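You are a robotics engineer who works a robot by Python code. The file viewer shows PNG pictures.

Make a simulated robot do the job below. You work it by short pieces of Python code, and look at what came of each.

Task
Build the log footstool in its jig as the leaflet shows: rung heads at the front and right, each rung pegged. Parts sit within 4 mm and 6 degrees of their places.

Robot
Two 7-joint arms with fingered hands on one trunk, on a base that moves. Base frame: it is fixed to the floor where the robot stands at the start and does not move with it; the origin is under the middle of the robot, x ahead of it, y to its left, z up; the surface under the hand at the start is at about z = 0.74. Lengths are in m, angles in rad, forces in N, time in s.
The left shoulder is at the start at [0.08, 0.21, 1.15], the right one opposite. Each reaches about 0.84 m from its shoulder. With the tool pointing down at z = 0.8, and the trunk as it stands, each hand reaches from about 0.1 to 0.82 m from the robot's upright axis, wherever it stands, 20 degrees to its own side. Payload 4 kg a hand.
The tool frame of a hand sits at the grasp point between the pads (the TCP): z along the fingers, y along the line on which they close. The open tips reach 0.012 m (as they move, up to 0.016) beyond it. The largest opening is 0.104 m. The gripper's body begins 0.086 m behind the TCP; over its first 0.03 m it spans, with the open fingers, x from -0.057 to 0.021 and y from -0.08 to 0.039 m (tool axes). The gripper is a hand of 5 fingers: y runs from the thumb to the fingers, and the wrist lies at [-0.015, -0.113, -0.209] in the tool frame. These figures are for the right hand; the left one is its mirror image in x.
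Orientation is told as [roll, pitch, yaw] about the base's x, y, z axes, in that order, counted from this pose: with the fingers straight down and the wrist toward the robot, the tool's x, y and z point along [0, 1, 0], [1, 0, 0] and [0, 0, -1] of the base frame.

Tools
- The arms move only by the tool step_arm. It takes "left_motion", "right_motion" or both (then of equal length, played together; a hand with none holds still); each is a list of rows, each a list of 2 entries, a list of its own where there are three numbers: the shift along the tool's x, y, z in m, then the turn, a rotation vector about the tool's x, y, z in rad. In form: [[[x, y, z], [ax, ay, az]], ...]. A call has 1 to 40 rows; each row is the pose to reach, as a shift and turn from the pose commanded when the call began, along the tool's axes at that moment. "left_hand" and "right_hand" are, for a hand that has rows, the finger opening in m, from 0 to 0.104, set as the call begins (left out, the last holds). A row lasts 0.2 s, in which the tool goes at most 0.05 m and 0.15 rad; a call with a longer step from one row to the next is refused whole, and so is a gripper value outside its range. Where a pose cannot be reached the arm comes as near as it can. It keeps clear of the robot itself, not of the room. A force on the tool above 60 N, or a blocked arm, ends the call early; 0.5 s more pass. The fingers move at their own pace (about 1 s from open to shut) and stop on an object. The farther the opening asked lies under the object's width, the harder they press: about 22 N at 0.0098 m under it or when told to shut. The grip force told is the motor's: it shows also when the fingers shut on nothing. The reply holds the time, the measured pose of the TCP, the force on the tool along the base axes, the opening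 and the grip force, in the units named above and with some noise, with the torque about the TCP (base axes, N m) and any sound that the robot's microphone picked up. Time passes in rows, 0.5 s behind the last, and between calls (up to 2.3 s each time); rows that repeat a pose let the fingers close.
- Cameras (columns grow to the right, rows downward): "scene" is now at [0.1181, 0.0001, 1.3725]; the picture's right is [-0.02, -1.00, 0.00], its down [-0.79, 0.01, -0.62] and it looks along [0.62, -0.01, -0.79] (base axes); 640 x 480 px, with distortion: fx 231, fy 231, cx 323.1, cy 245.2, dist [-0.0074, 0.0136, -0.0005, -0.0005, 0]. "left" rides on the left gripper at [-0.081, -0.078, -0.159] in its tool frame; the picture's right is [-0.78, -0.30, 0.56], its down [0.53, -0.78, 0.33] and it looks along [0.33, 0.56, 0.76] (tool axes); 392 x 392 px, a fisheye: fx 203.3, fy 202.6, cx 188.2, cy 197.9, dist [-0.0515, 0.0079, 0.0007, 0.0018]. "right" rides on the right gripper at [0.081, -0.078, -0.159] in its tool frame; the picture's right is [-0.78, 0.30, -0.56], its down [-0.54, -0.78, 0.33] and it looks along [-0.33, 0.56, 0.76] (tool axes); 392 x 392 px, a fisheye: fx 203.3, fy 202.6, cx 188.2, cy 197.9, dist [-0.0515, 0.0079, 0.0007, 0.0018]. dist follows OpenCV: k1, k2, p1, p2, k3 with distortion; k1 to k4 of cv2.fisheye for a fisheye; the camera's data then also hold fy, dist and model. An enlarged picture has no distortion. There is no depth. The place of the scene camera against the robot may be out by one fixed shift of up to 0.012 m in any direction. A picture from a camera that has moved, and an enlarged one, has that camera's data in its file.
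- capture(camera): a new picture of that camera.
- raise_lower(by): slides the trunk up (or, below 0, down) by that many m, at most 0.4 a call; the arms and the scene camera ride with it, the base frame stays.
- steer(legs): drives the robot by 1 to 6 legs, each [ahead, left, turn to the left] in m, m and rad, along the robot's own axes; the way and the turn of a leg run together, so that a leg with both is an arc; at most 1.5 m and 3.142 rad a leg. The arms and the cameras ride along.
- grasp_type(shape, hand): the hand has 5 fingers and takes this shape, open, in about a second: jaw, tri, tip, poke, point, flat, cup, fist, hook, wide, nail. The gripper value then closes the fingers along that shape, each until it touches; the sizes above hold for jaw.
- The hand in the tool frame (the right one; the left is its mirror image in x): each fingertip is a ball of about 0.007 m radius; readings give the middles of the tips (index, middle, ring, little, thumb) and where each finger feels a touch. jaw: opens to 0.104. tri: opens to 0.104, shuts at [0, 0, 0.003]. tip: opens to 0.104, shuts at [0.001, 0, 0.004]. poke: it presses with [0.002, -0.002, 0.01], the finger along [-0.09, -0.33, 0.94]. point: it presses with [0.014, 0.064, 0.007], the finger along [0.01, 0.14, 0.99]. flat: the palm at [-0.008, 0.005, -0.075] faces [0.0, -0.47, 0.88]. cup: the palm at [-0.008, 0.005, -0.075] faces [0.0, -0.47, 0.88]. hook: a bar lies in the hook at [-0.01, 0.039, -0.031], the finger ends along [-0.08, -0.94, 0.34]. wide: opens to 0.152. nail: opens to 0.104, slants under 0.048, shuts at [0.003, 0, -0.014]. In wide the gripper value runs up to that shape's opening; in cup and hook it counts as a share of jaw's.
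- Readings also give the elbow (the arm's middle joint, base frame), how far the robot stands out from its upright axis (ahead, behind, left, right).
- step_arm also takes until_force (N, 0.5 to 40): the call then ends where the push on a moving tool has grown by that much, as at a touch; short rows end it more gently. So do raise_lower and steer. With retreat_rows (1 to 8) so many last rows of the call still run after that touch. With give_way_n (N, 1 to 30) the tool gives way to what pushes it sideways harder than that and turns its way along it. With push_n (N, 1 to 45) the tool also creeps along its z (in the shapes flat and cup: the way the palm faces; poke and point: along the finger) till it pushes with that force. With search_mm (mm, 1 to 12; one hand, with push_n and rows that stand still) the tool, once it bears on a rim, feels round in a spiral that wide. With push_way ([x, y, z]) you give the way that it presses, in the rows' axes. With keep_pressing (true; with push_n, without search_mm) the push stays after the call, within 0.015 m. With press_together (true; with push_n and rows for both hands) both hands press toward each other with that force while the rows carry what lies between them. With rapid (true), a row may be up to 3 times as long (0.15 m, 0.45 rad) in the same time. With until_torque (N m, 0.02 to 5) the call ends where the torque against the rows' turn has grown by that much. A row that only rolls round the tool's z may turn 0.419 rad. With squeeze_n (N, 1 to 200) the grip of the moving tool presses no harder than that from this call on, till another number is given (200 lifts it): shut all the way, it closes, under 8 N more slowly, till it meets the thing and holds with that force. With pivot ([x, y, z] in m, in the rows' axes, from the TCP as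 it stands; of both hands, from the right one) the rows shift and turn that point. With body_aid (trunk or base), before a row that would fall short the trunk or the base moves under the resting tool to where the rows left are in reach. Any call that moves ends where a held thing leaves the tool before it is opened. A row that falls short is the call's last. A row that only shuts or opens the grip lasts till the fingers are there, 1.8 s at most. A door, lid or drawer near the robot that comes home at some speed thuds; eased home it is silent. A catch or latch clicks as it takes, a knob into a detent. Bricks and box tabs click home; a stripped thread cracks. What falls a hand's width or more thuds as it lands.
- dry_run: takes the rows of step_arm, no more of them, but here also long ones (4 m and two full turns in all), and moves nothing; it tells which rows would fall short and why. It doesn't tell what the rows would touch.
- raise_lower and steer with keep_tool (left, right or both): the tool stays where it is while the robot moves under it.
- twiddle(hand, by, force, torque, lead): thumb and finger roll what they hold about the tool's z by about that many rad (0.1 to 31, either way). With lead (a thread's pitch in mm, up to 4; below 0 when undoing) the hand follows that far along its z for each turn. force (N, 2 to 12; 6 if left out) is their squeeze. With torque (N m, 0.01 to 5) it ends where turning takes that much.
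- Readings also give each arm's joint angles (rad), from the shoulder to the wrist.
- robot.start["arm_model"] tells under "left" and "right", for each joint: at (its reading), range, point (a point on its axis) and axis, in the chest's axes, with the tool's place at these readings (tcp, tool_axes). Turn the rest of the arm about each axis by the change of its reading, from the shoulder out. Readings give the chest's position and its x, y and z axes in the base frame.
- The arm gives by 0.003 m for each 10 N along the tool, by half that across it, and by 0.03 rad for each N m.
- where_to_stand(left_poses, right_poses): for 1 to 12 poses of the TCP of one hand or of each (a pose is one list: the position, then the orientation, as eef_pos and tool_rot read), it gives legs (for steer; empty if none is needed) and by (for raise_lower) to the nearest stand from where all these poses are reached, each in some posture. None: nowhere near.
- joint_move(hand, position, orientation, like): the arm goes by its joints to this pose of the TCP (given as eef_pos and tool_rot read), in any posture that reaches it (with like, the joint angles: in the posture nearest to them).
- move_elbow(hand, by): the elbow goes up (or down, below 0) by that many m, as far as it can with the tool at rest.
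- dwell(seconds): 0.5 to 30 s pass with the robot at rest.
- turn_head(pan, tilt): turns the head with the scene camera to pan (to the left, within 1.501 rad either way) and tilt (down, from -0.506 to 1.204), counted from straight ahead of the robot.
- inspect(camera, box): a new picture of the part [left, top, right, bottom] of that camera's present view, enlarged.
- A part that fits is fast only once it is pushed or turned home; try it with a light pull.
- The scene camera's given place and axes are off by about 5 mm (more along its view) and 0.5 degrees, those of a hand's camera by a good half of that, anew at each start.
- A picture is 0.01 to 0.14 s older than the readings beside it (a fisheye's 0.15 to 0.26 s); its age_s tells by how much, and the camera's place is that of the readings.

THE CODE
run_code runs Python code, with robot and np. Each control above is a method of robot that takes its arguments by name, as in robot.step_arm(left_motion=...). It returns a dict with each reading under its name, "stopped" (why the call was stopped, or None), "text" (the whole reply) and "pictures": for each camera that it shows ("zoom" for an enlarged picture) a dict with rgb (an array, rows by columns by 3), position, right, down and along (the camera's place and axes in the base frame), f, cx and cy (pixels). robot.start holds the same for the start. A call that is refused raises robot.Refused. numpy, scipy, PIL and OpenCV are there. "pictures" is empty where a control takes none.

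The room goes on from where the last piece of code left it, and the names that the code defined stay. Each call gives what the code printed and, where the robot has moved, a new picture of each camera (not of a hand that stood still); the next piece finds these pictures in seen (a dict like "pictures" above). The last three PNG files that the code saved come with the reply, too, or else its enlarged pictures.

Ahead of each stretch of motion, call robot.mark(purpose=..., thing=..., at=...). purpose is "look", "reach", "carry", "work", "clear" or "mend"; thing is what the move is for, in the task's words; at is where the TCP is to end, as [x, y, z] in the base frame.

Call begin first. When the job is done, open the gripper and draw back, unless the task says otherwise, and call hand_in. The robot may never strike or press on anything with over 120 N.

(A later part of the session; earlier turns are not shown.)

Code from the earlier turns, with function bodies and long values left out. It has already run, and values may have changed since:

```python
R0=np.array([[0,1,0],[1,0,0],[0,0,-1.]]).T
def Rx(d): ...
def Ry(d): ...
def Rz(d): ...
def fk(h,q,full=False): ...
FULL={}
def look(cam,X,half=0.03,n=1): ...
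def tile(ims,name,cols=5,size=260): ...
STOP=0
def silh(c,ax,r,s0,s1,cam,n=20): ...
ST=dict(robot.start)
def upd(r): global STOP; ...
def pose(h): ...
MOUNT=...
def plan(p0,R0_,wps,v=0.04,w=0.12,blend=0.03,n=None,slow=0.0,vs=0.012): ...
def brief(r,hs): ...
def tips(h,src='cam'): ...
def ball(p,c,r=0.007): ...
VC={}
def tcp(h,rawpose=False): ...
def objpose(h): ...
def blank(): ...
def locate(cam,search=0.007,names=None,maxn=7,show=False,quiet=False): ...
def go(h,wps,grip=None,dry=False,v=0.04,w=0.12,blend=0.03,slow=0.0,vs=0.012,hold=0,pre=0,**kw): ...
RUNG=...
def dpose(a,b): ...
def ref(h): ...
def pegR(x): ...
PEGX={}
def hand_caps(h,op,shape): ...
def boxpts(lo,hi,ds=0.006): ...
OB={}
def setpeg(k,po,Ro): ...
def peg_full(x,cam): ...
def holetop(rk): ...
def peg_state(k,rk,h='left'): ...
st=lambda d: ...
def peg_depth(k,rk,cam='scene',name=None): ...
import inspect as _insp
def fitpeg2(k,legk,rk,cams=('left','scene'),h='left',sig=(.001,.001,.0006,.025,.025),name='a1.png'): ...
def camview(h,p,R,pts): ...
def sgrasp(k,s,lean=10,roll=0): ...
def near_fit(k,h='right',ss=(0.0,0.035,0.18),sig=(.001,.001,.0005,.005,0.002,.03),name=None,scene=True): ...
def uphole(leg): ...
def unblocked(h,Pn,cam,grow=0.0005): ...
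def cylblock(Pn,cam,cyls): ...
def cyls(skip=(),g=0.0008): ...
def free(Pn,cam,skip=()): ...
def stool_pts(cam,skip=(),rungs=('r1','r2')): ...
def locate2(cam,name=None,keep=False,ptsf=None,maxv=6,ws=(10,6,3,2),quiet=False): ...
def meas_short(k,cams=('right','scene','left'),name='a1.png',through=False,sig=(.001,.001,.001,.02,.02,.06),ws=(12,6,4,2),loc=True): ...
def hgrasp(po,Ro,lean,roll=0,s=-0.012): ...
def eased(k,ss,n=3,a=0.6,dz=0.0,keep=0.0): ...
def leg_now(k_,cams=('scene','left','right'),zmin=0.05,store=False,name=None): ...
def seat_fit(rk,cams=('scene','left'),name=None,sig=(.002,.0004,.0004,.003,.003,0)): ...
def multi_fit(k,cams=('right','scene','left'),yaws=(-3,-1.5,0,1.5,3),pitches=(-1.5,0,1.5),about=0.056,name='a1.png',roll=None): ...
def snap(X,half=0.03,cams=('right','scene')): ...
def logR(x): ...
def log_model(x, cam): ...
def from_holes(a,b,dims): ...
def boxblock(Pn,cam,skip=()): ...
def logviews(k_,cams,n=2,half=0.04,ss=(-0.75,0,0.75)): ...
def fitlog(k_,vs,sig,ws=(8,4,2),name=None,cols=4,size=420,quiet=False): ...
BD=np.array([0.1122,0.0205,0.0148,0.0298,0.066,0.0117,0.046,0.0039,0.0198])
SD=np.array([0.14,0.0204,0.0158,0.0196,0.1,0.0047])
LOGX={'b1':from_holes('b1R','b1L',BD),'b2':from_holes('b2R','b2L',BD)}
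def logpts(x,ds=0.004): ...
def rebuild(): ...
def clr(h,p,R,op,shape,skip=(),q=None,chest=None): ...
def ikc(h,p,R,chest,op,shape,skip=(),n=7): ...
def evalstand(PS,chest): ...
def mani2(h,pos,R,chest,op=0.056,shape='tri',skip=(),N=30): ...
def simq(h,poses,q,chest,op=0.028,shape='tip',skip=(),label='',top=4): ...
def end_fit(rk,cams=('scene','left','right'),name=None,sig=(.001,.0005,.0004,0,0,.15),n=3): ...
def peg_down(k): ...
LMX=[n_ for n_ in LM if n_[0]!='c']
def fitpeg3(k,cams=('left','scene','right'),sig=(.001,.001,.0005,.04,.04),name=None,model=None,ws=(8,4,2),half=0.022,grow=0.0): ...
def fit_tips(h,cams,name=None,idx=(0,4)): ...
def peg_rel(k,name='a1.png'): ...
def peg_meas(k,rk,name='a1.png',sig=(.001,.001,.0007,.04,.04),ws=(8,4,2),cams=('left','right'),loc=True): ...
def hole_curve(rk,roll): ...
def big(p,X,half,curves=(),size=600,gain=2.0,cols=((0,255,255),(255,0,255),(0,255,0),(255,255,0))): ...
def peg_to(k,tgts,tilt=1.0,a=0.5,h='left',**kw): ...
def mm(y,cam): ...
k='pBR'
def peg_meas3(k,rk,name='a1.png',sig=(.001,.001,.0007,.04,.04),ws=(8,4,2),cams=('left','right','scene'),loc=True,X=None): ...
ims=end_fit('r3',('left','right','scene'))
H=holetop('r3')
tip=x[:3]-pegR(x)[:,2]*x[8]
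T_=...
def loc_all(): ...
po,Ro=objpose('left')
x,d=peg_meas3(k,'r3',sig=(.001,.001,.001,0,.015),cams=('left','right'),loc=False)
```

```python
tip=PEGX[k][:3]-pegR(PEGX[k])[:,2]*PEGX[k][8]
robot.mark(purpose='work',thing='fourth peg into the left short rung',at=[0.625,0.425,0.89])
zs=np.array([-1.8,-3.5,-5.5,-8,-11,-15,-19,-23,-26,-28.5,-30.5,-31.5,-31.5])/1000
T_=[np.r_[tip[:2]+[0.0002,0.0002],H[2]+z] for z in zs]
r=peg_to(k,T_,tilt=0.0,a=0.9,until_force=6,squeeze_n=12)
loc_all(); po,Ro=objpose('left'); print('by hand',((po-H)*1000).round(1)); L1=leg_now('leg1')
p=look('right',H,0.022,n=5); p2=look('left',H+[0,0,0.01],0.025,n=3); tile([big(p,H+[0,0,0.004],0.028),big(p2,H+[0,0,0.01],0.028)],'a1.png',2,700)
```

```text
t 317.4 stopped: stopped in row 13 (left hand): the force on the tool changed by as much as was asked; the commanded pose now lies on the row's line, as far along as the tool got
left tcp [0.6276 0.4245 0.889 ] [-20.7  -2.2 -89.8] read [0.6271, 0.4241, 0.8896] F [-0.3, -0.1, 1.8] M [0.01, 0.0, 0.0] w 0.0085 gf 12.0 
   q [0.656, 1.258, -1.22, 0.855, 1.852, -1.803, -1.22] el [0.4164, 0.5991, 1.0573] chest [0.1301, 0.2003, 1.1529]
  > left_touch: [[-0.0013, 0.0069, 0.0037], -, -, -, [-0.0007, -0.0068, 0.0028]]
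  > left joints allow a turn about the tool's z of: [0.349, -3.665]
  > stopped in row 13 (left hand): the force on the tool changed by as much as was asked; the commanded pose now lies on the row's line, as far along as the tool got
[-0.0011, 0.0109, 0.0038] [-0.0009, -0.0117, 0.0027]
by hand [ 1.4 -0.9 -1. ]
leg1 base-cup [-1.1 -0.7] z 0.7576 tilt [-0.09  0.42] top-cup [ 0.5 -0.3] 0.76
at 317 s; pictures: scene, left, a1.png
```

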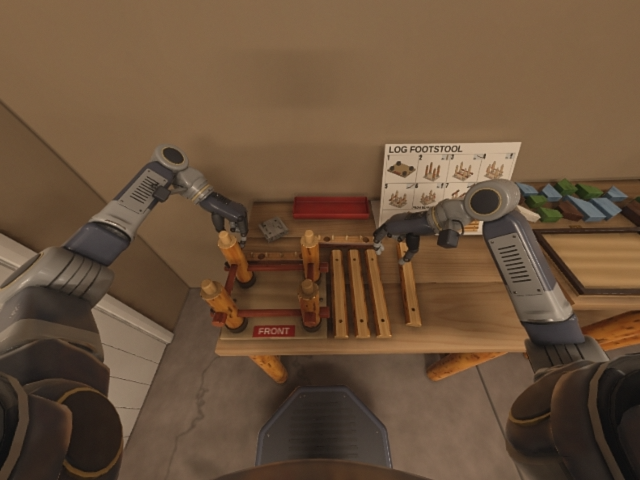

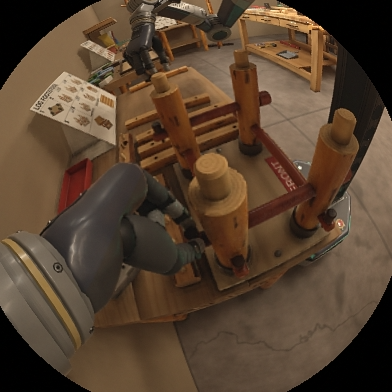

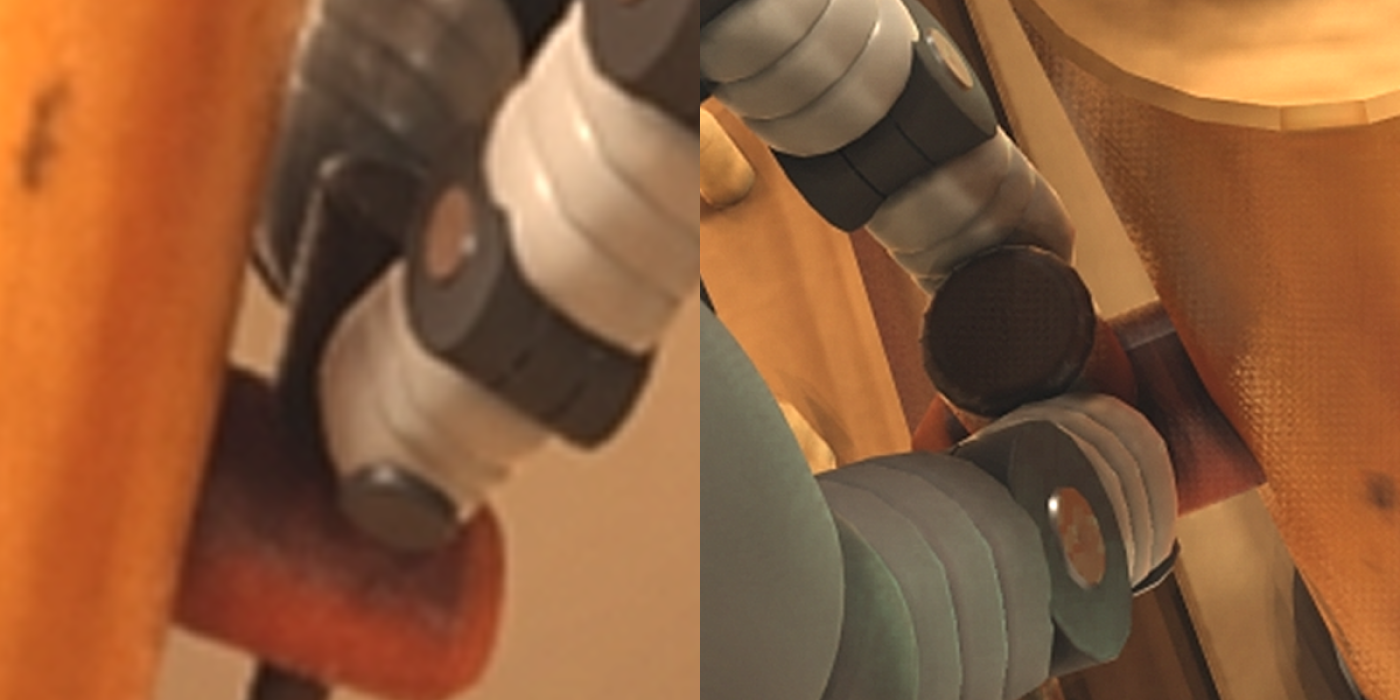

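```python
PEGX['pBR'][:5]=np.r_[holetop('r3'),0,0]; rebuild()
def cambox(h,half=(0.0125,0.0125),z0=0.0,z1=-0.03,pose_=None):
    p,R=pose_ or tcp(h); t,Rm=MOUNT[h]; c=p+R@t; Rc=R@Rm; s=np.linspace(-1,1,12); E=[]
    for a in (-1,1):
        for z in (z0,z1): E+=[np.c_[s*half[0],s*0+a*half[1],s*0+z],np.c_[s*0+a*half[0],s*half[1],s*0+z]]
        for b in (-1,1): E.append(np.c_[s*0+a*half[0],s*0+b*half[1],(z0+z1)/2+s*(z0-z1)/2])
    return c+np.vstack(E)@Rc.T
ims=[]
for h,c_ in (('left','scene'),('right','scene'),('right','left')):
    p_,R_=tcp(h); X=p_+R_@MOUNT[h][0]; p=look(c_,X,0.05,n=2)
    if p is not None: ims.append(big(p,X,0.05,[cambox(h)],gain=2.2))
for h,c_ in (('left','scene'),('right','scene')):
    p_,R_=tcp(h); pts=fk(h,np.array(ST[h+'_joint angles']),True); P_=pts[2]+ST['chest position']; X=P_[5]*0.7+P_[3]*0.3; p=look(c_,X,0.16,n=1); ax=(P_[5]-P_[3]); Lf=np.linalg.norm(ax)
    ims.append(big(p,X,0.17,[ball(p,P_[5],0.062),silh(P_[3],ax/Lf,0.052,0,Lf,p['position'],30)[0],silh(P_[3],ax/Lf,0.04,0,Lf,p['position'],30)[0]],gain=1.8))
tile(ims,'a1.png',3,600)
```

```text
at 317 s; pictures: a1.png
```

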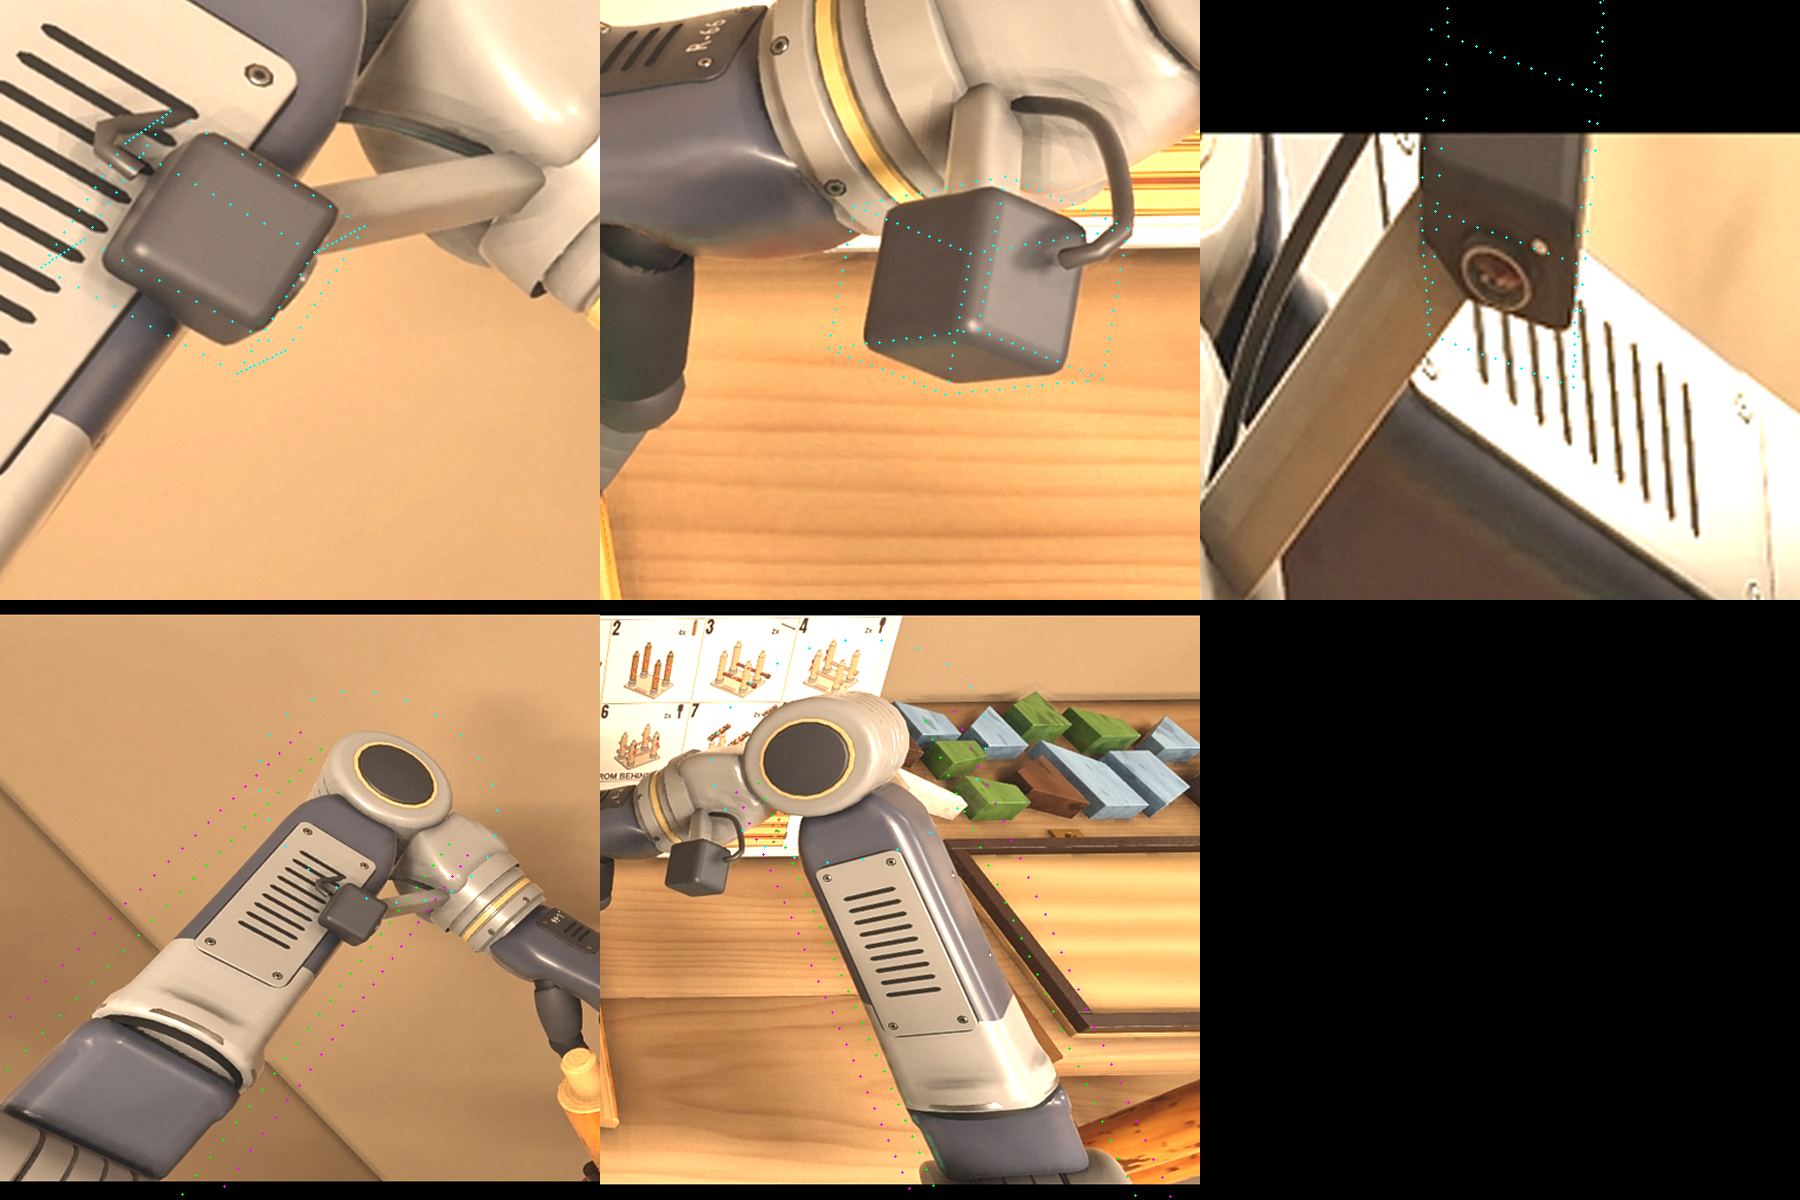

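```python
_hc=hand_caps
def hand_caps(h,op,shape):
    s=np.array([1 if h=='right' else -1,1,1]); out=[]
    for n,a,b,r in _hc(h,op,shape):
        if n=='cam': a=b=np.array([.086,-.086,-.170])*s; r=0.024
        if n=='wrist': r=0.051
        if n=='cuff': r=0.035
        if n=='bracket': a=np.array([.08,-.086,-.170])*s; r=0.009
        out.append((n,a,b,r))
    return out
exec(_insp.getsource(clr).replace('0.052','0.043').replace('0.06)','0.052)'))
locate('scene',quiet=True)
for k_ in ('b1','b2'): fitlog(k_,logviews(k_,('scene','left','right')),[.0005,.0005,.0003,.003,0,0])
rebuild()
def bgrasp(h,k_,pitch,lean,ds=0.0,up=0.003):
    x=LOGX[k_]; yaw=np.degrees(x[3])-90; R=Rz(yaw)@Ry(pitch)@Rx(-lean if h=='left' else lean)@R0
    return x[:3]+logR(x)@[ds,0,-x[8]+up]-R@[0,-0.0003,0.003],R
for pitch in (12,15,18,21):
    for lean in (0,4,8):
        p,R=bgrasp('left','b1',pitch,lean); print(pitch,lean,clr('left',p,R,0.05,'tri',skip=('b1',))[:5])
blank()
```

```text
b1 [0.6694 0.3252 0.7707] ypr [90.13  0.    0.  ] q 0.85 
b2 [0.7358 0.1132 0.7709] ypr [87.92  0.    0.  ] q 0.74 
12 0 [(-12, 'leg3', 'cam'), (2, 'plate', 'thumbtip'), (4, 'table', 'tip0'), (21, 'r1', 'thenar'), (26, 'leg1', 'wrist')]
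12 4 [(-4, 'leg3', 'cam'), (2, 'plate', 'thumbtip'), (4, 'table', 'tip0'), (11, 'leg1', 'wrist'), (21, 'r1', 'thenar')]
12 8 [(-3, 'leg1', 'wrist'), (2, 'plate', 'thumbtip'), (3, 'table', 'tip1'), (7, 'leg3', 'cam'), (21, 'r1', 'thenar')]
15 0 [(-3, 'leg3', 'cam'), (2, 'table', 'tip0'), (4, 'plate', 'thumbtip'), (25, 'r1', 'thenar'), (29, 'leg1', 'wrist')]
15 4 [(2, 'table', 'tip1'), (4, 'plate', 'thumbtip'), (5, 'leg3', 'cam'), (15, 'leg1', 'wrist'), (25, 'r1', 'thenar')]
15 8 [(1, 'leg1', 'wrist'), (2, 'table', 'tip1'), (4, 'plate', 'thumbtip'), (14, 'leg3', 'cam'), (25, 'r1', 'thenar')]
18 0 [(1, 'table', 'tip0'), (5, 'plate', 'thumbtip'), (7, 'leg3', 'cam'), (28, 'r1', 'thenar'), (34, 'leg1', 'wrist')]
18 4 [(1, 'table', 'tip0'), (5, 'plate', 'thumbtip'), (14, 'leg3', 'cam'), (21, 'leg1', 'wrist'), (28, 'r1', 'thenar')]
18 8 [(0, 'table', 'tip1'), (5, 'plate', 'thumbtip'), (8, 'leg1', 'wrist'), (23, 'leg3', 'cam'), (28, 'r1', 'thenar')]
21 0 [(-1, 'table', 'tip0'), (7, 'plate', 'thumbtip'), (17, 'leg3', 'cam'), (32, 'r1', 'thenar'), (33, 'block', 'finger1')]
21 4 [(-1, 'table', 'tip1'), (7, 'plate', 'thumbtip'), (23, 'leg3', 'cam'), (27, 'leg1', 'wrist'), (32, 'block', 'finger1')]
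21 8 [(-1, 'table', 'tip1'), (7, 'plate', 'thumbtip'), (15, 'leg1', 'wrist'), (31, 'block', 'finger1'), (31, 'leg3', 'cam')]
at 317 s; pictures: a1.png
```

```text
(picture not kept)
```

```python
p=look('right',[0.637,0.2,0.75],0.04,n=2); p2=look('scene',[0.637,0.33,0.75],0.05,n=2); p3=look('left',[0.637,0.33,0.75],0.04,n=2)
E=np.array([(0.637,y,0.756) for y in np.arange(0.187,0.464,0.004)]+[(x,0.187,0.756) for x in np.arange(0.5,0.637,0.004)])
tile([big(v,X,0.06,[E],gain=1.6) for v,X in ((p,[0.637,0.2,0.75]),(p2,[0.637,0.33,0.75]),(p3,[0.637,0.33,0.75]))],'a1.png',3,600)
pg,Rg=bgrasp('left','b1',19,4,up=0.004); pc,Rc=tcp('left'); ch0=np.array(ST['chest position'])
P1=pc+[0.045,-0.005,0.035]; PRE=pg+[0.035,0,0.10]
for dz in (0.1,0.15,0.19):
    q=simq('left',plan(pc,Rc,[(pc+[0.008,0,0.012],Rc),(P1,Rc),(PRE,Rg)])[1:],ST['left_joint angles'],ch0,0.03,'tip',label='out')
    for f in np.linspace(0.2,1,5):
        import io,contextlib
        with contextlib.redirect_stdout(io.StringIO()): q=simq('left',[(PRE,Rg)],q,ch0+[0,0,dz*f],0.05,'tri')
    ch=ch0+[0,0,dz]; print(dz,q.round(2))
    q=simq('left',plan(PRE,Rg,[(pg+[0.004,0,0.03],Rg),(pg,Rg)]),q,ch,0.05,'tri',skip=('b1','table','plate'),label='  down')
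    Rp=Rz(-90)@Rg; Pp=np.array([0.525,0.4253,0.995])
    q=simq('left',plan(pg,Rg,[(pg+[0.004,0,0.03],Rg),(pg+[0.025,0,0.12],Rg),(pg+[0.025,0,0.255],Rg),(Pp+[0,0,0.025],Rp),(Pp-[0,0,0.03],Rp)]),q,ch,0.04,'tri',skip=('b1','table','plate'),label='  carry')
```

```text
out 16 rows err 0.0002 margin 0.16 q [ 0.51  1.38 -1.53  1.24  1.21 -1.28  0.79] el [0.46 0.57 1.1 ] [(27, 'pBR', 'thumbtip', 0), (35, 'r3', 'thumbtip', 0), (37, 'leg1', 'thumbtip', 0), (69, 'b1', 'thumbtip', 15)]
0.1 [ 0.48  1.21 -1.63  1.12  1.1  -1.09  0.78]
  down 6 rows err 0.0002 margin 0.82 q [ 0.49  1.03 -1.74  1.05  0.96 -0.91  0.83] el [0.43 0.55 1.1 ] [(6, 'leg1', 'forearm', 5), (17, 'leg3', 'cam', 5), (30, 'r1', 'thenar', 5), (33, 'block', 'finger1', 5)]
  carry 23 rows err 0.0001 margin 0.44 q [ 1.05  1.29 -1.54  1.74  1.58 -1.49 -0.85] el [0.33 0.67 1.17] [(15, 'leg1', 'forearm', 0), (23, 'leg3', 'cam', 0), (34, 'leg2', 'tip0', 22), (34, 'r1', 'thenar', 0)]
out 16 rows err 0.0002 margin 0.16 q [ 0.51  1.38 -1.53  1.24  1.21 -1.28  0.79] el [0.46 0.57 1.1 ] [(27, 'pBR', 'thumbtip', 0), (35, 'r3', 'thumbtip', 0), (37, 'leg1', 'thumbtip', 0), (69, 'b1', 'thumbtip', 15)]
0.15 [ 0.44  1.13 -1.66  1.01  1.06 -0.99  0.75]
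  down 6 rows err 0.0002 margin 0.82 q [ 0.42  0.95 -1.74  0.88  0.96 -0.79  0.78] el [0.42 0.53 1.13] [(12, 'leg1', 'forearm', 5), (17, 'leg3', 'cam', 5), (30, 'r1', 'thenar', 5), (33, 'block', 'finger1', 5)]
  carry 23 rows err 0.0002 margin 0.57 q [ 1.05  1.24 -1.68  1.7   1.52 -1.36 -0.9 ] el [0.33 0.67 1.21] [(21, 'leg1', 'forearm', 0), (23, 'leg3', 'cam', 0), (34, 'leg2', 'tip0', 22), (34, 'r1', 'thenar', 0)]
out 16 rows err 0.0002 margin 0.16 q [ 0.51  1.38 -1.53  1.24  1.21 -1.28  0.79] el [0.46 0.57 1.1 ] [(27, 'pBR', 'thumbtip', 0), (35, 'r3', 'thumbtip', 0), (37, 'leg1', 'thumbtip', 0), (69, 'b1', 'thumbtip', 15)]
0.19 [ 0.39  1.07 -1.67  0.9   1.05 -0.9   0.71]
  down 6 rows err 0.0001 margin 0.66 q [ 0.32  0.89 -1.72  0.7   1.   -0.69  0.7 ] el [0.42 0.5  1.16] [(17, 'leg1', 'forearm', 5), (17, 'leg3', 'cam', 5), (30, 'r1', 'thenar', 5), (33, 'block', 'finger1', 5)]
  carry 23 rows err 0.0002 margin 0.67 q [ 1.05  1.21 -1.78  1.64  1.49 -1.26 -0.94] el [0.33 0.66 1.24] [(23, 'leg1', 'curl3', 22), (23, 'leg3', 'cam', 0), (34, 'leg2', 'tip0', 22), (34, 'r1', 'thenar', 0)]
at 317 s; pictures: a1.png
```

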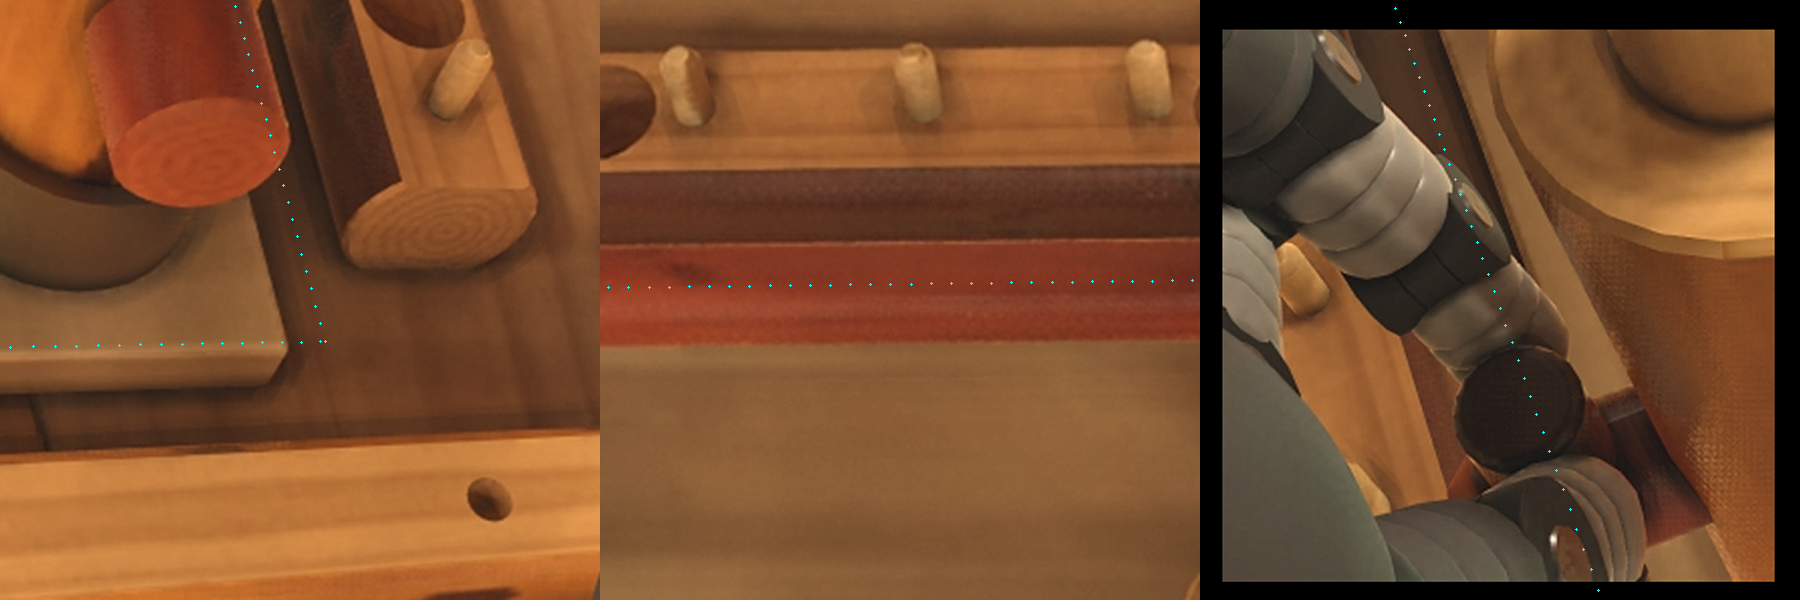

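```python
OB['plate']=boxpts(np.array([0.419,0.187,0.742]),np.array([0.630,0.464,0.756]))
pg,Rg=bgrasp('left','b1',20,3,up=0.004); PRE=pg+[0.03,0,0.09]
wps=[(pc+[0.008,0,0.012],Rc),(P1,Rc),(PRE,Rg)]
simq('left',plan(*ref('left'),wps)[1:],ST['left_joint angles'],ST['chest position'],0.03,'tip'); go('left',wps,dry=True)
robot.mark(purpose='reach',thing='first bearer',at=list(map(float,pg)))
r=go('left',wps,grip=0.028,pre=2,squeeze_n=200)
assert r['stopped'] is None
r=upd(robot.raise_lower(by=0.17,keep_tool='both')); brief(r,['left','right'])
r=upd(robot.grasp_type(shape='tri',hand='left')); brief(r,['left'])
locate('scene'); locate('left',names=LMX); locate('right')
```

```text
16 rows err 0.0002 margin 0.16 q [ 0.5   1.37 -1.54  1.24  1.2  -1.29  0.79] el [0.46 0.57 1.09] [(26, 'pBR', 'thumbtip', 0), (35, 'r3', 'thumbtip', 0), (37, 'leg1', 'thumbtip', 0), (59, 'b1', 'thumbtip', 15)]
17 rows; every row is in reach
t 322.7 stopped: None
left tcp [0.7015 0.3252 0.8518] [-2.9 19.9  0.1] read [0.7014, 0.3252, 0.8511] F [-0.2, 0.4, 0.4] M [-0.07, 0.02, 0.01] w 0.0272 gf 0.1 
   q [0.49, 1.37, -1.536, 1.243, 1.19, -1.292, 0.799] el [0.4558, 0.5672, 1.0936] chest [0.1304, 0.2, 1.1535]
  > left joints allow a turn about the tool's z of: [1.571, -1.571]
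t 325.7 stopped: None
left tcp [0.7015 0.3252 0.8514] [-3. 20.  0.] read [0.7013, 0.3253, 0.8507] F [-0.5, 0.1, 0.2] M [-0.01, 0.02, 0.01] w 0.0272 gf 0.0 
   q [0.393, 1.084, -1.665, 0.937, 1.044, -0.956, 0.731] el [0.4426, 0.5338, 1.1852] chest [0.1308, 0.2001, 1.3224]
right tcp [0.5701 0.024  0.9106] [ 8.2 -0.1 52.4] read [0.5708, 0.0251, 0.9093] F [0.4, -0.4, 0.1] M [-0.03, -0.01, 0.0] w 0.0434 gf 0.0 
   q [1.196, 0.52, -1.323, 1.576, 1.044, -1.304, -0.742] el [0.2429, -0.1471, 1.0612] chest [0.1308, 0.2001, 1.3224]
t 326.6 stopped: None
left tcp [0.7016 0.3254 0.852 ] [-3. 20.  0.] read [0.7015, 0.3255, 0.8513] F [-0.2, 0.8, -0.5] M [-0.04, -0.03, 0.0] w 0.0953 gf 0.1 
   q [0.394, 1.086, -1.665, 0.939, 1.044, -0.958, 0.731] el [0.4426, 0.5338, 1.1852] chest [0.1309, 0.2001, 1.3223]
  located scene ['cFR', 's1f', 's2f', 'cFL', 's3f', 'cBR', 's4f'] [ 0.2  0.2 -0.3] [-0.7  0.4  0.8] err [0.11 0.17 0.04 0.05 0.05 0.12 0.04]
  located left ['b1R', 'b2L', 's1b', 's2b', 'b2R', 's3b'] [-0.5 -1.1  0.8] [-1.2  1.2 -2. ] err [0.05 0.05 0.02 0.11 0.06 0.07]
    tcp [0.701  0.3241 0.8528] minus given [-0.6 -1.3  0.7] minus read [-0.5 -1.4  1.5] rot-read [-0.3  0.7 -0.5]
  located right ['s3f', 's4f', 's2f', 's1f', 's3b', 'cFR', 's4b'] [-0.2  1.3 -0.7] [-1.8  0.2  0.5] err [0.05 0.09 0.03 0.26 0.1  0.24 0.09]
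    tcp [0.5701 0.0258 0.9103] minus given [-0.3  1.  -0.8] minus read [-1.5 -1.  -1. ] rot-read [-0.2 -0.6  0.9]
at 330 s; pictures: scene, left, 6865_zoom.png, 6867_zoom.png, 6868_zoom.png
```

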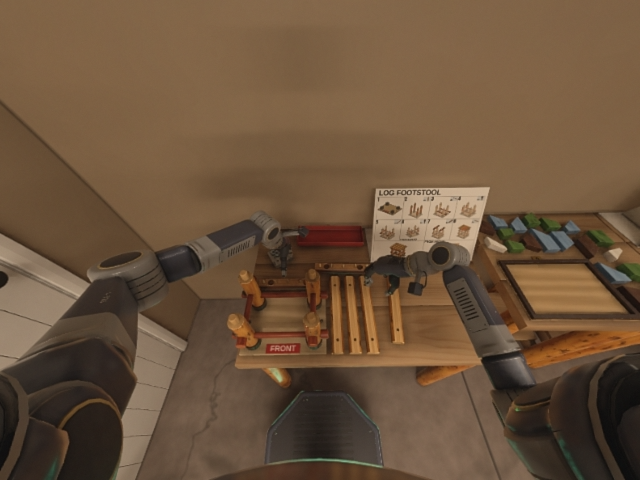

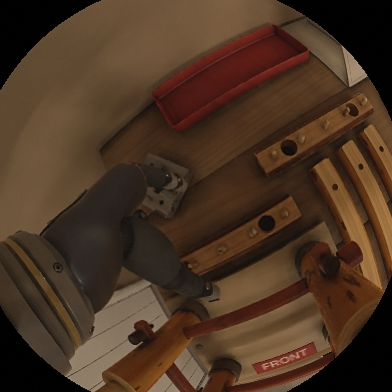

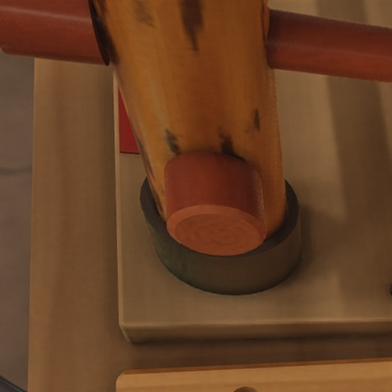

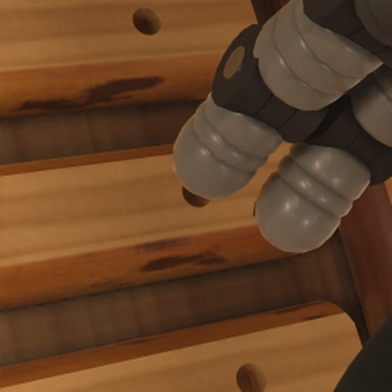

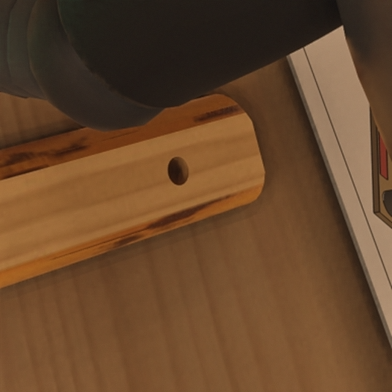

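```python
fitlog('b1',logviews('b1',('scene','left','right')),[.0005,.0005,.0003,.003,0,0]); rebuild()
ims=[big(look(c_,holetop(rk),0.025,n=3),holetop(rk)+[0,0,0.002],0.026,size=450) for c_,rk in (('right','r3'),('left','r3'),('right','r4'),('left','r4'))]; tile(ims,'a2.png',4,450)
pg,Rg=bgrasp('left','b1',20,3,up=0.004)
wps=[(pg+[0.005,0,0.04],Rg),(pg+[0.001,0,0.022],Rg)]
simq('left',plan(*ref('left'),wps+[(pg,Rg)]),ST['left_joint angles'],ST['chest position'],0.052,'tri',skip=('table',),top=6)
r=go('left',wps,grip=0.052,hold=2,slow=0.02,pre=1)
def rel_log(h,k_,ds=0.0):
    x=LOGX[k_]; d=((tips(h)-x[:3])@logR(x)+[-ds,0,x[8]])[[0,1,4]]; print('tips (along,left,up from the axis) mm',(d*1000).round(1).tolist(),'gap',((np.hypot(d[:,1],d[:,2])-x[7]-0.007)*1000).round(1),'over the table',((tips(h)[[0,1,4],2]-0.007-0.7412)*1000).round(1)); return d
locate('scene',quiet=True); locate('left',names=LMX); d=rel_log('left','b1')
print(clr('left',*tcp('left'),0.052,'tri',(),np.array(ST['left_joint angles']),np.array(ST['chest position']))[:5])
```

```text
b1 [0.6696 0.3254 0.7702] ypr [90.06  0.    0.  ] q 0.7 
 5 rows err 0.0 margin 0.74 q [ 0.35  0.92 -1.72  0.77  0.98 -0.77  0.72] el [0.43 0.51 1.14] [(3, 'b1', 'tip1', 3), (9, 'plate', 'thumbtip', 4), (18, 'leg1', 'forearm', 4), (19, 'leg3', 'cam', 4), (31, 'r1', 'thenar', 4), (32, 'block', 'finger1', 4)]
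t 337.7 stopped: None
left tcp [0.672  0.3281 0.7822] [-3. 20. -0.] read [0.673, 0.328, 0.7823] F [-0.2, 0.6, -0.7] M [0.01, 0.01, -0.02] w 0.0514 gf 0.1 
   q [0.391, 0.955, -1.724, 0.86, 0.965, -0.819, 0.756] el [0.4278, 0.5254, 1.1551] chest [0.1307, 0.2001, 1.3229]
  > left joints allow a turn about the tool's z of: [1.047, -1.047]
  located left ['b1R', 'b2L', 's1b', 's2b'] [-0.4 -1.   1.1] [-1.  -0.6  0.4] err [0.03 0.03 0.02 0.03]
    tcp [0.6717 0.3269 0.7832] minus given [-0.3 -1.1  1. ] minus read [-1.3 -1.1  0.9] rot-read [-1.  -1.1  0.6]
tips (along,left,up from the axis) mm [[-7.1, -31.6, 12.6], [9.8, -32.0, 12.1], [1.6, 30.0, 37.1]] gap [ 6.5  6.7 20.2] over the table [19.8 19.3 44.3]
[(6, 'b1', 'tip0'), (19, 'table', 'tip1'), (29, 'leg3', 'cam'), (29, 'plate', 'thumbtip'), (32, 'r1', 'thumb')]
at 338 s; pictures: scene, left, a2.png
```

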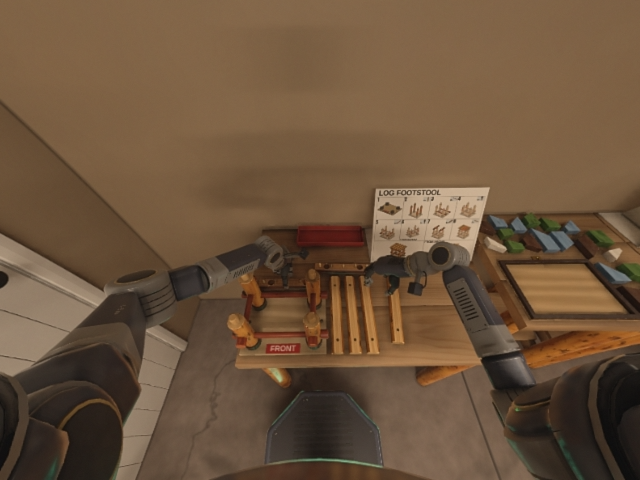

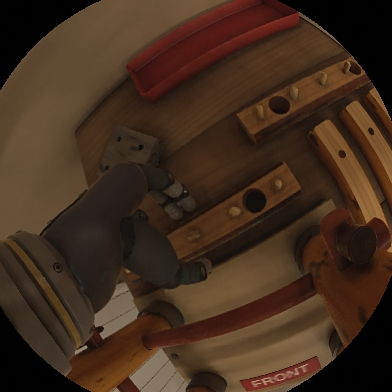

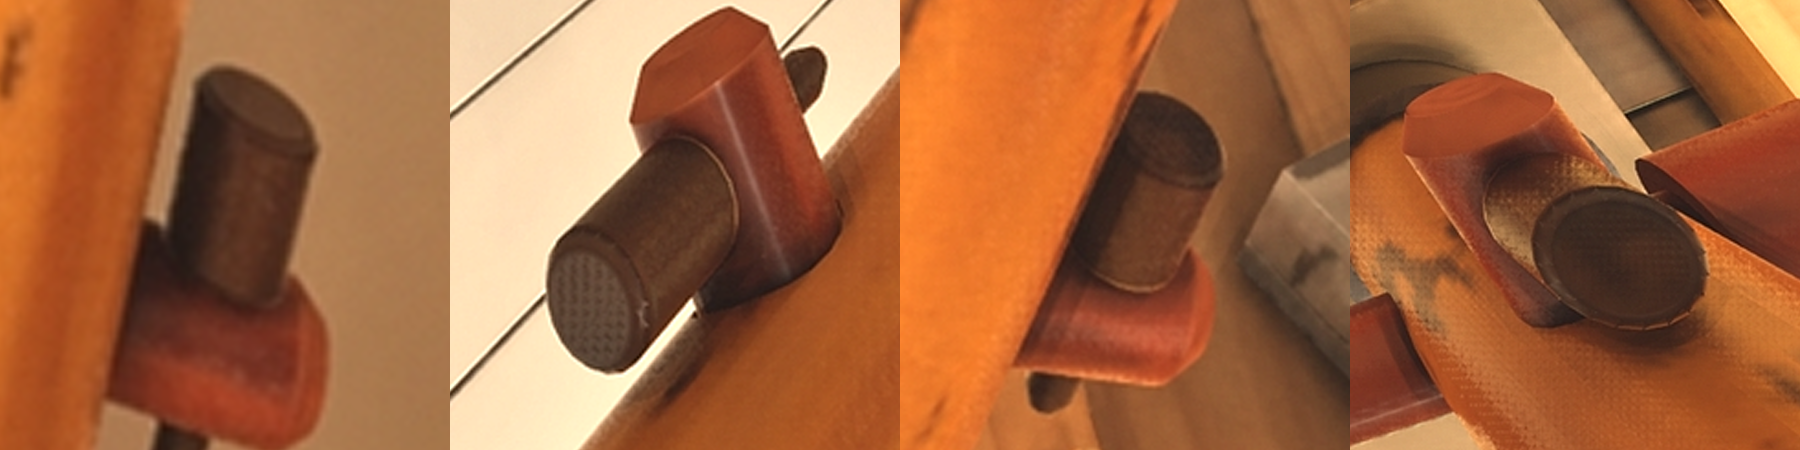

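```python
from PIL import Image
for c in ['scene','left','right']:
    p_=robot.capture(camera=c)['pictures'][c]
    im=Image.fromarray(p_['rgb']); im=im.resize((im.width*2,im.height*2),Image.LANCZOS); im.save(f'cur_{c}.png')
print(tcp('left')); print(ST['text'])
```

```text
(array([0.6717, 0.3269, 0.7832]), array([[-0.0177,  0.9401, -0.3405],
       [ 0.9986, -0.0007, -0.0538],
       [-0.0508, -0.341 , -0.9387]]))
time_s: 337.7
left_eef_pos: [0.673, 0.328, 0.7823]
left_tool_rot: [-0.053, 0.349, -0.001]
left_wrist_force: [-0.2, 0.6, -0.7]
left_mean force: [0.02, -0.11, -0.09]
left_moment: [0.01, 0.01, -0.02]
left_gripper_width: 0.0514
left_grasp_force: 0.1
left_shape: tri
left_fingertips: [[-0.0083, 0.033, 0.0047], [0.0086, 0.0335, 0.0041], [0.0251, -0.0072, -0.0562], [0.0365, -0.0091, -0.0613], [0.0001, -0.0333, 0.0022]]
left_joint angles: [0.391, 0.955, -1.724, 0.86, 0.965, -0.819, 0.756]
left_elbow: [0.4278, 0.5254, 1.1551]
right_eef_pos: [0.5715, 0.0268, 0.9114]
right_tool_rot: [0.141, 0.0, 0.915]
right_wrist_force: [0.1, 0.4, -0.4]
right_mean force: [0.2, -0.28, -0.07]
right_moment: [0.0, 0.0, 0.01]
right_gripper_width: 0.0434
right_grasp_force: 0.1
right_shape: tri
right_fingertips: [[0.0089, 0.0291, 0.0036], [-0.0093, 0.0285, 0.0038], [-0.0249, -0.0071, -0.0558], [-0.0361, -0.0097, -0.0622], [0.0003, -0.0293, 0.0029]]
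right_joint angles: [1.194, 0.52, -1.321, 1.576, 1.044, -1.304, -0.74]
right_elbow: [0.246, -0.1476, 1.0588]
left joints allow a turn about the tool's z of: [1.047, -1.047]
trunk travel left (down, up): [-0.698, 0.142]
robot x, y, heading: [0.1247, 0.1975, 0.007]
stands out: [0.62, 0.27, 0.387, 0.418]
chest position: [0.1307, 0.2001, 1.3229]
chest axes: [[1.0, 0.0062, -0.0026], [-0.0062, 1.0, 0.0003], [0.0026, -0.0003, 1.0]]
head pan, tilt: [-0.019, 0.901]
at 338 s; pictures: cur_scene.png, cur_left.png, cur_right.png
```

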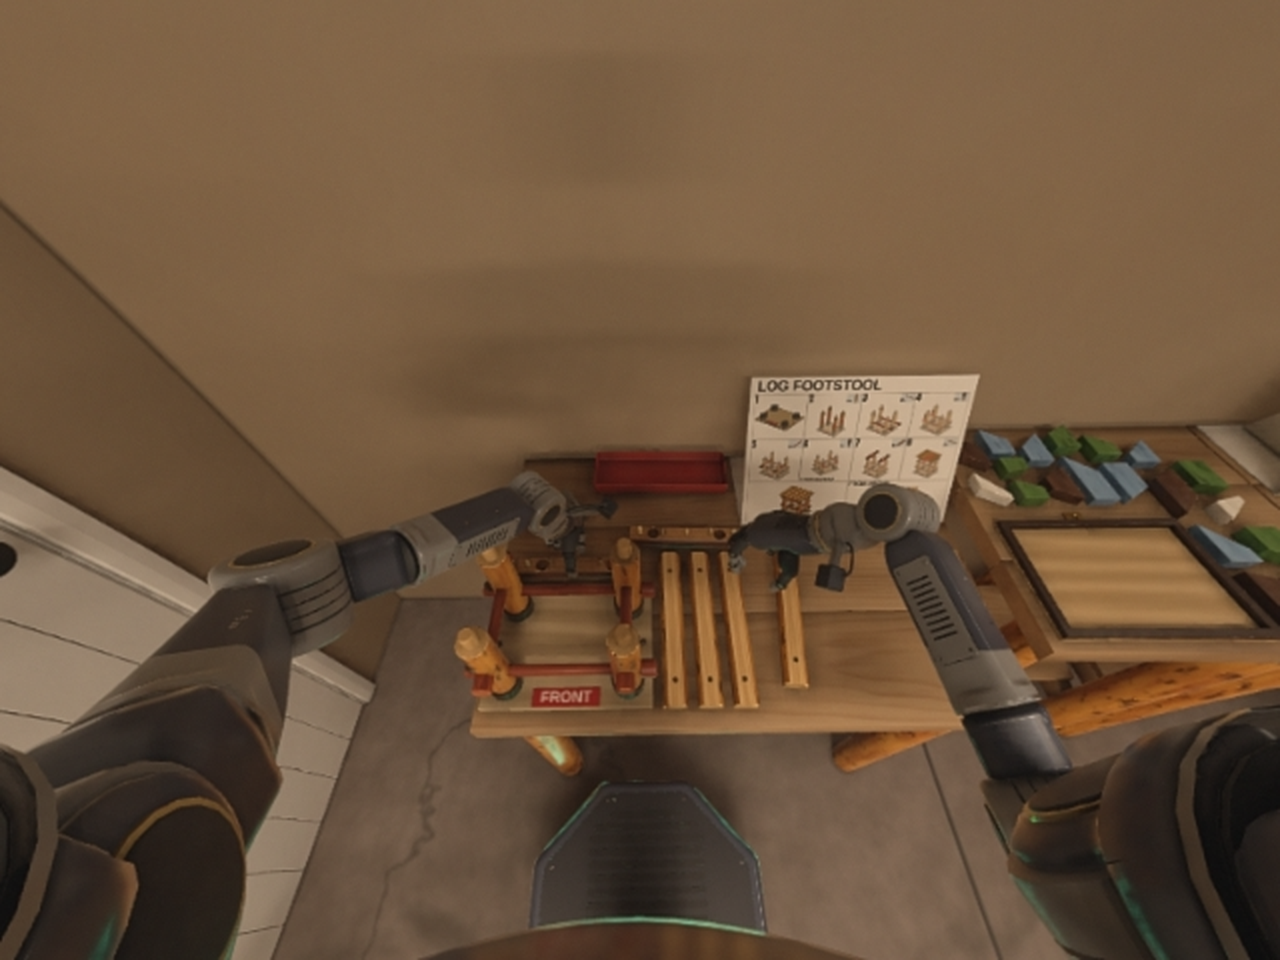

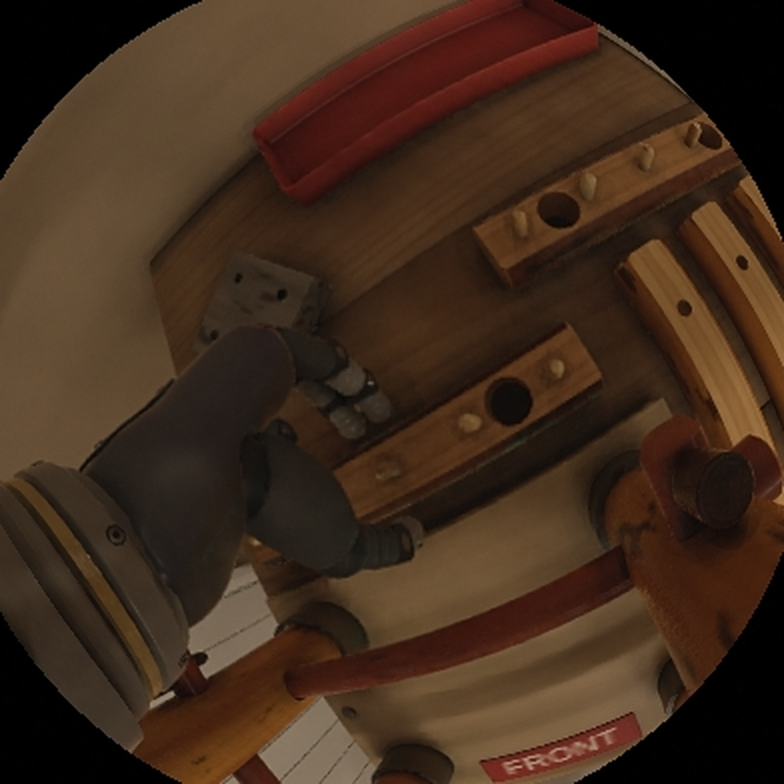

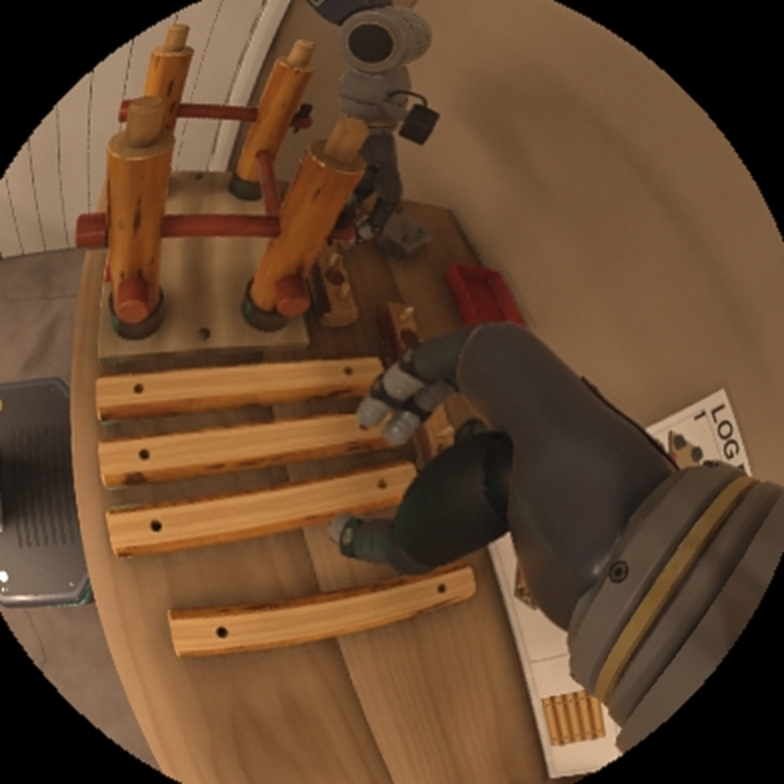

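```python
z=robot.inspect(camera='scene',box=[365,180,495,277])['pictures']['zoom']; Image.fromarray(z['rgb']).resize((1280,960),Image.LANCZOS).save('a1.png')
z=robot.inspect(camera='scene',box=[420,212,487,262])['pictures']['zoom']; Image.fromarray(z['rgb']).resize((1280,960),Image.LANCZOS).save('a2.png')
loc_all(); print(tcp('left')[0],pose('left')[0],ref('left')[0]); rel_log('left','b1'); print(pg, LOGX['b1'], BD, SD)
```

```text
[0.6718 0.3268 0.7843] [0.673  0.328  0.7823] [0.6712 0.3257 0.7846]
tips (along,left,up from the axis) mm [[-7.2, -31.8, 13.8], [9.7, -32.1, 13.2], [1.4, 30.0, 38.0]] gap [ 7.1  7.2 20.9] over the table [21.  20.4 45.2]
[0.6709 0.3256 0.7621] [0.6696 0.3254 0.7702 1.5718 0.     0.     0.1122 0.0205 0.0148 0.0298 0.066  0.0117 0.046  0.0039 0.0198] [0.1122 0.0205 0.0148 0.0298 0.066  0.0117 0.046  0.0039 0.0198] [0.14   0.0204 0.0158 0.0196 0.1    0.0047]
at 338 s; pictures: scene, a1.png, a2.png
```

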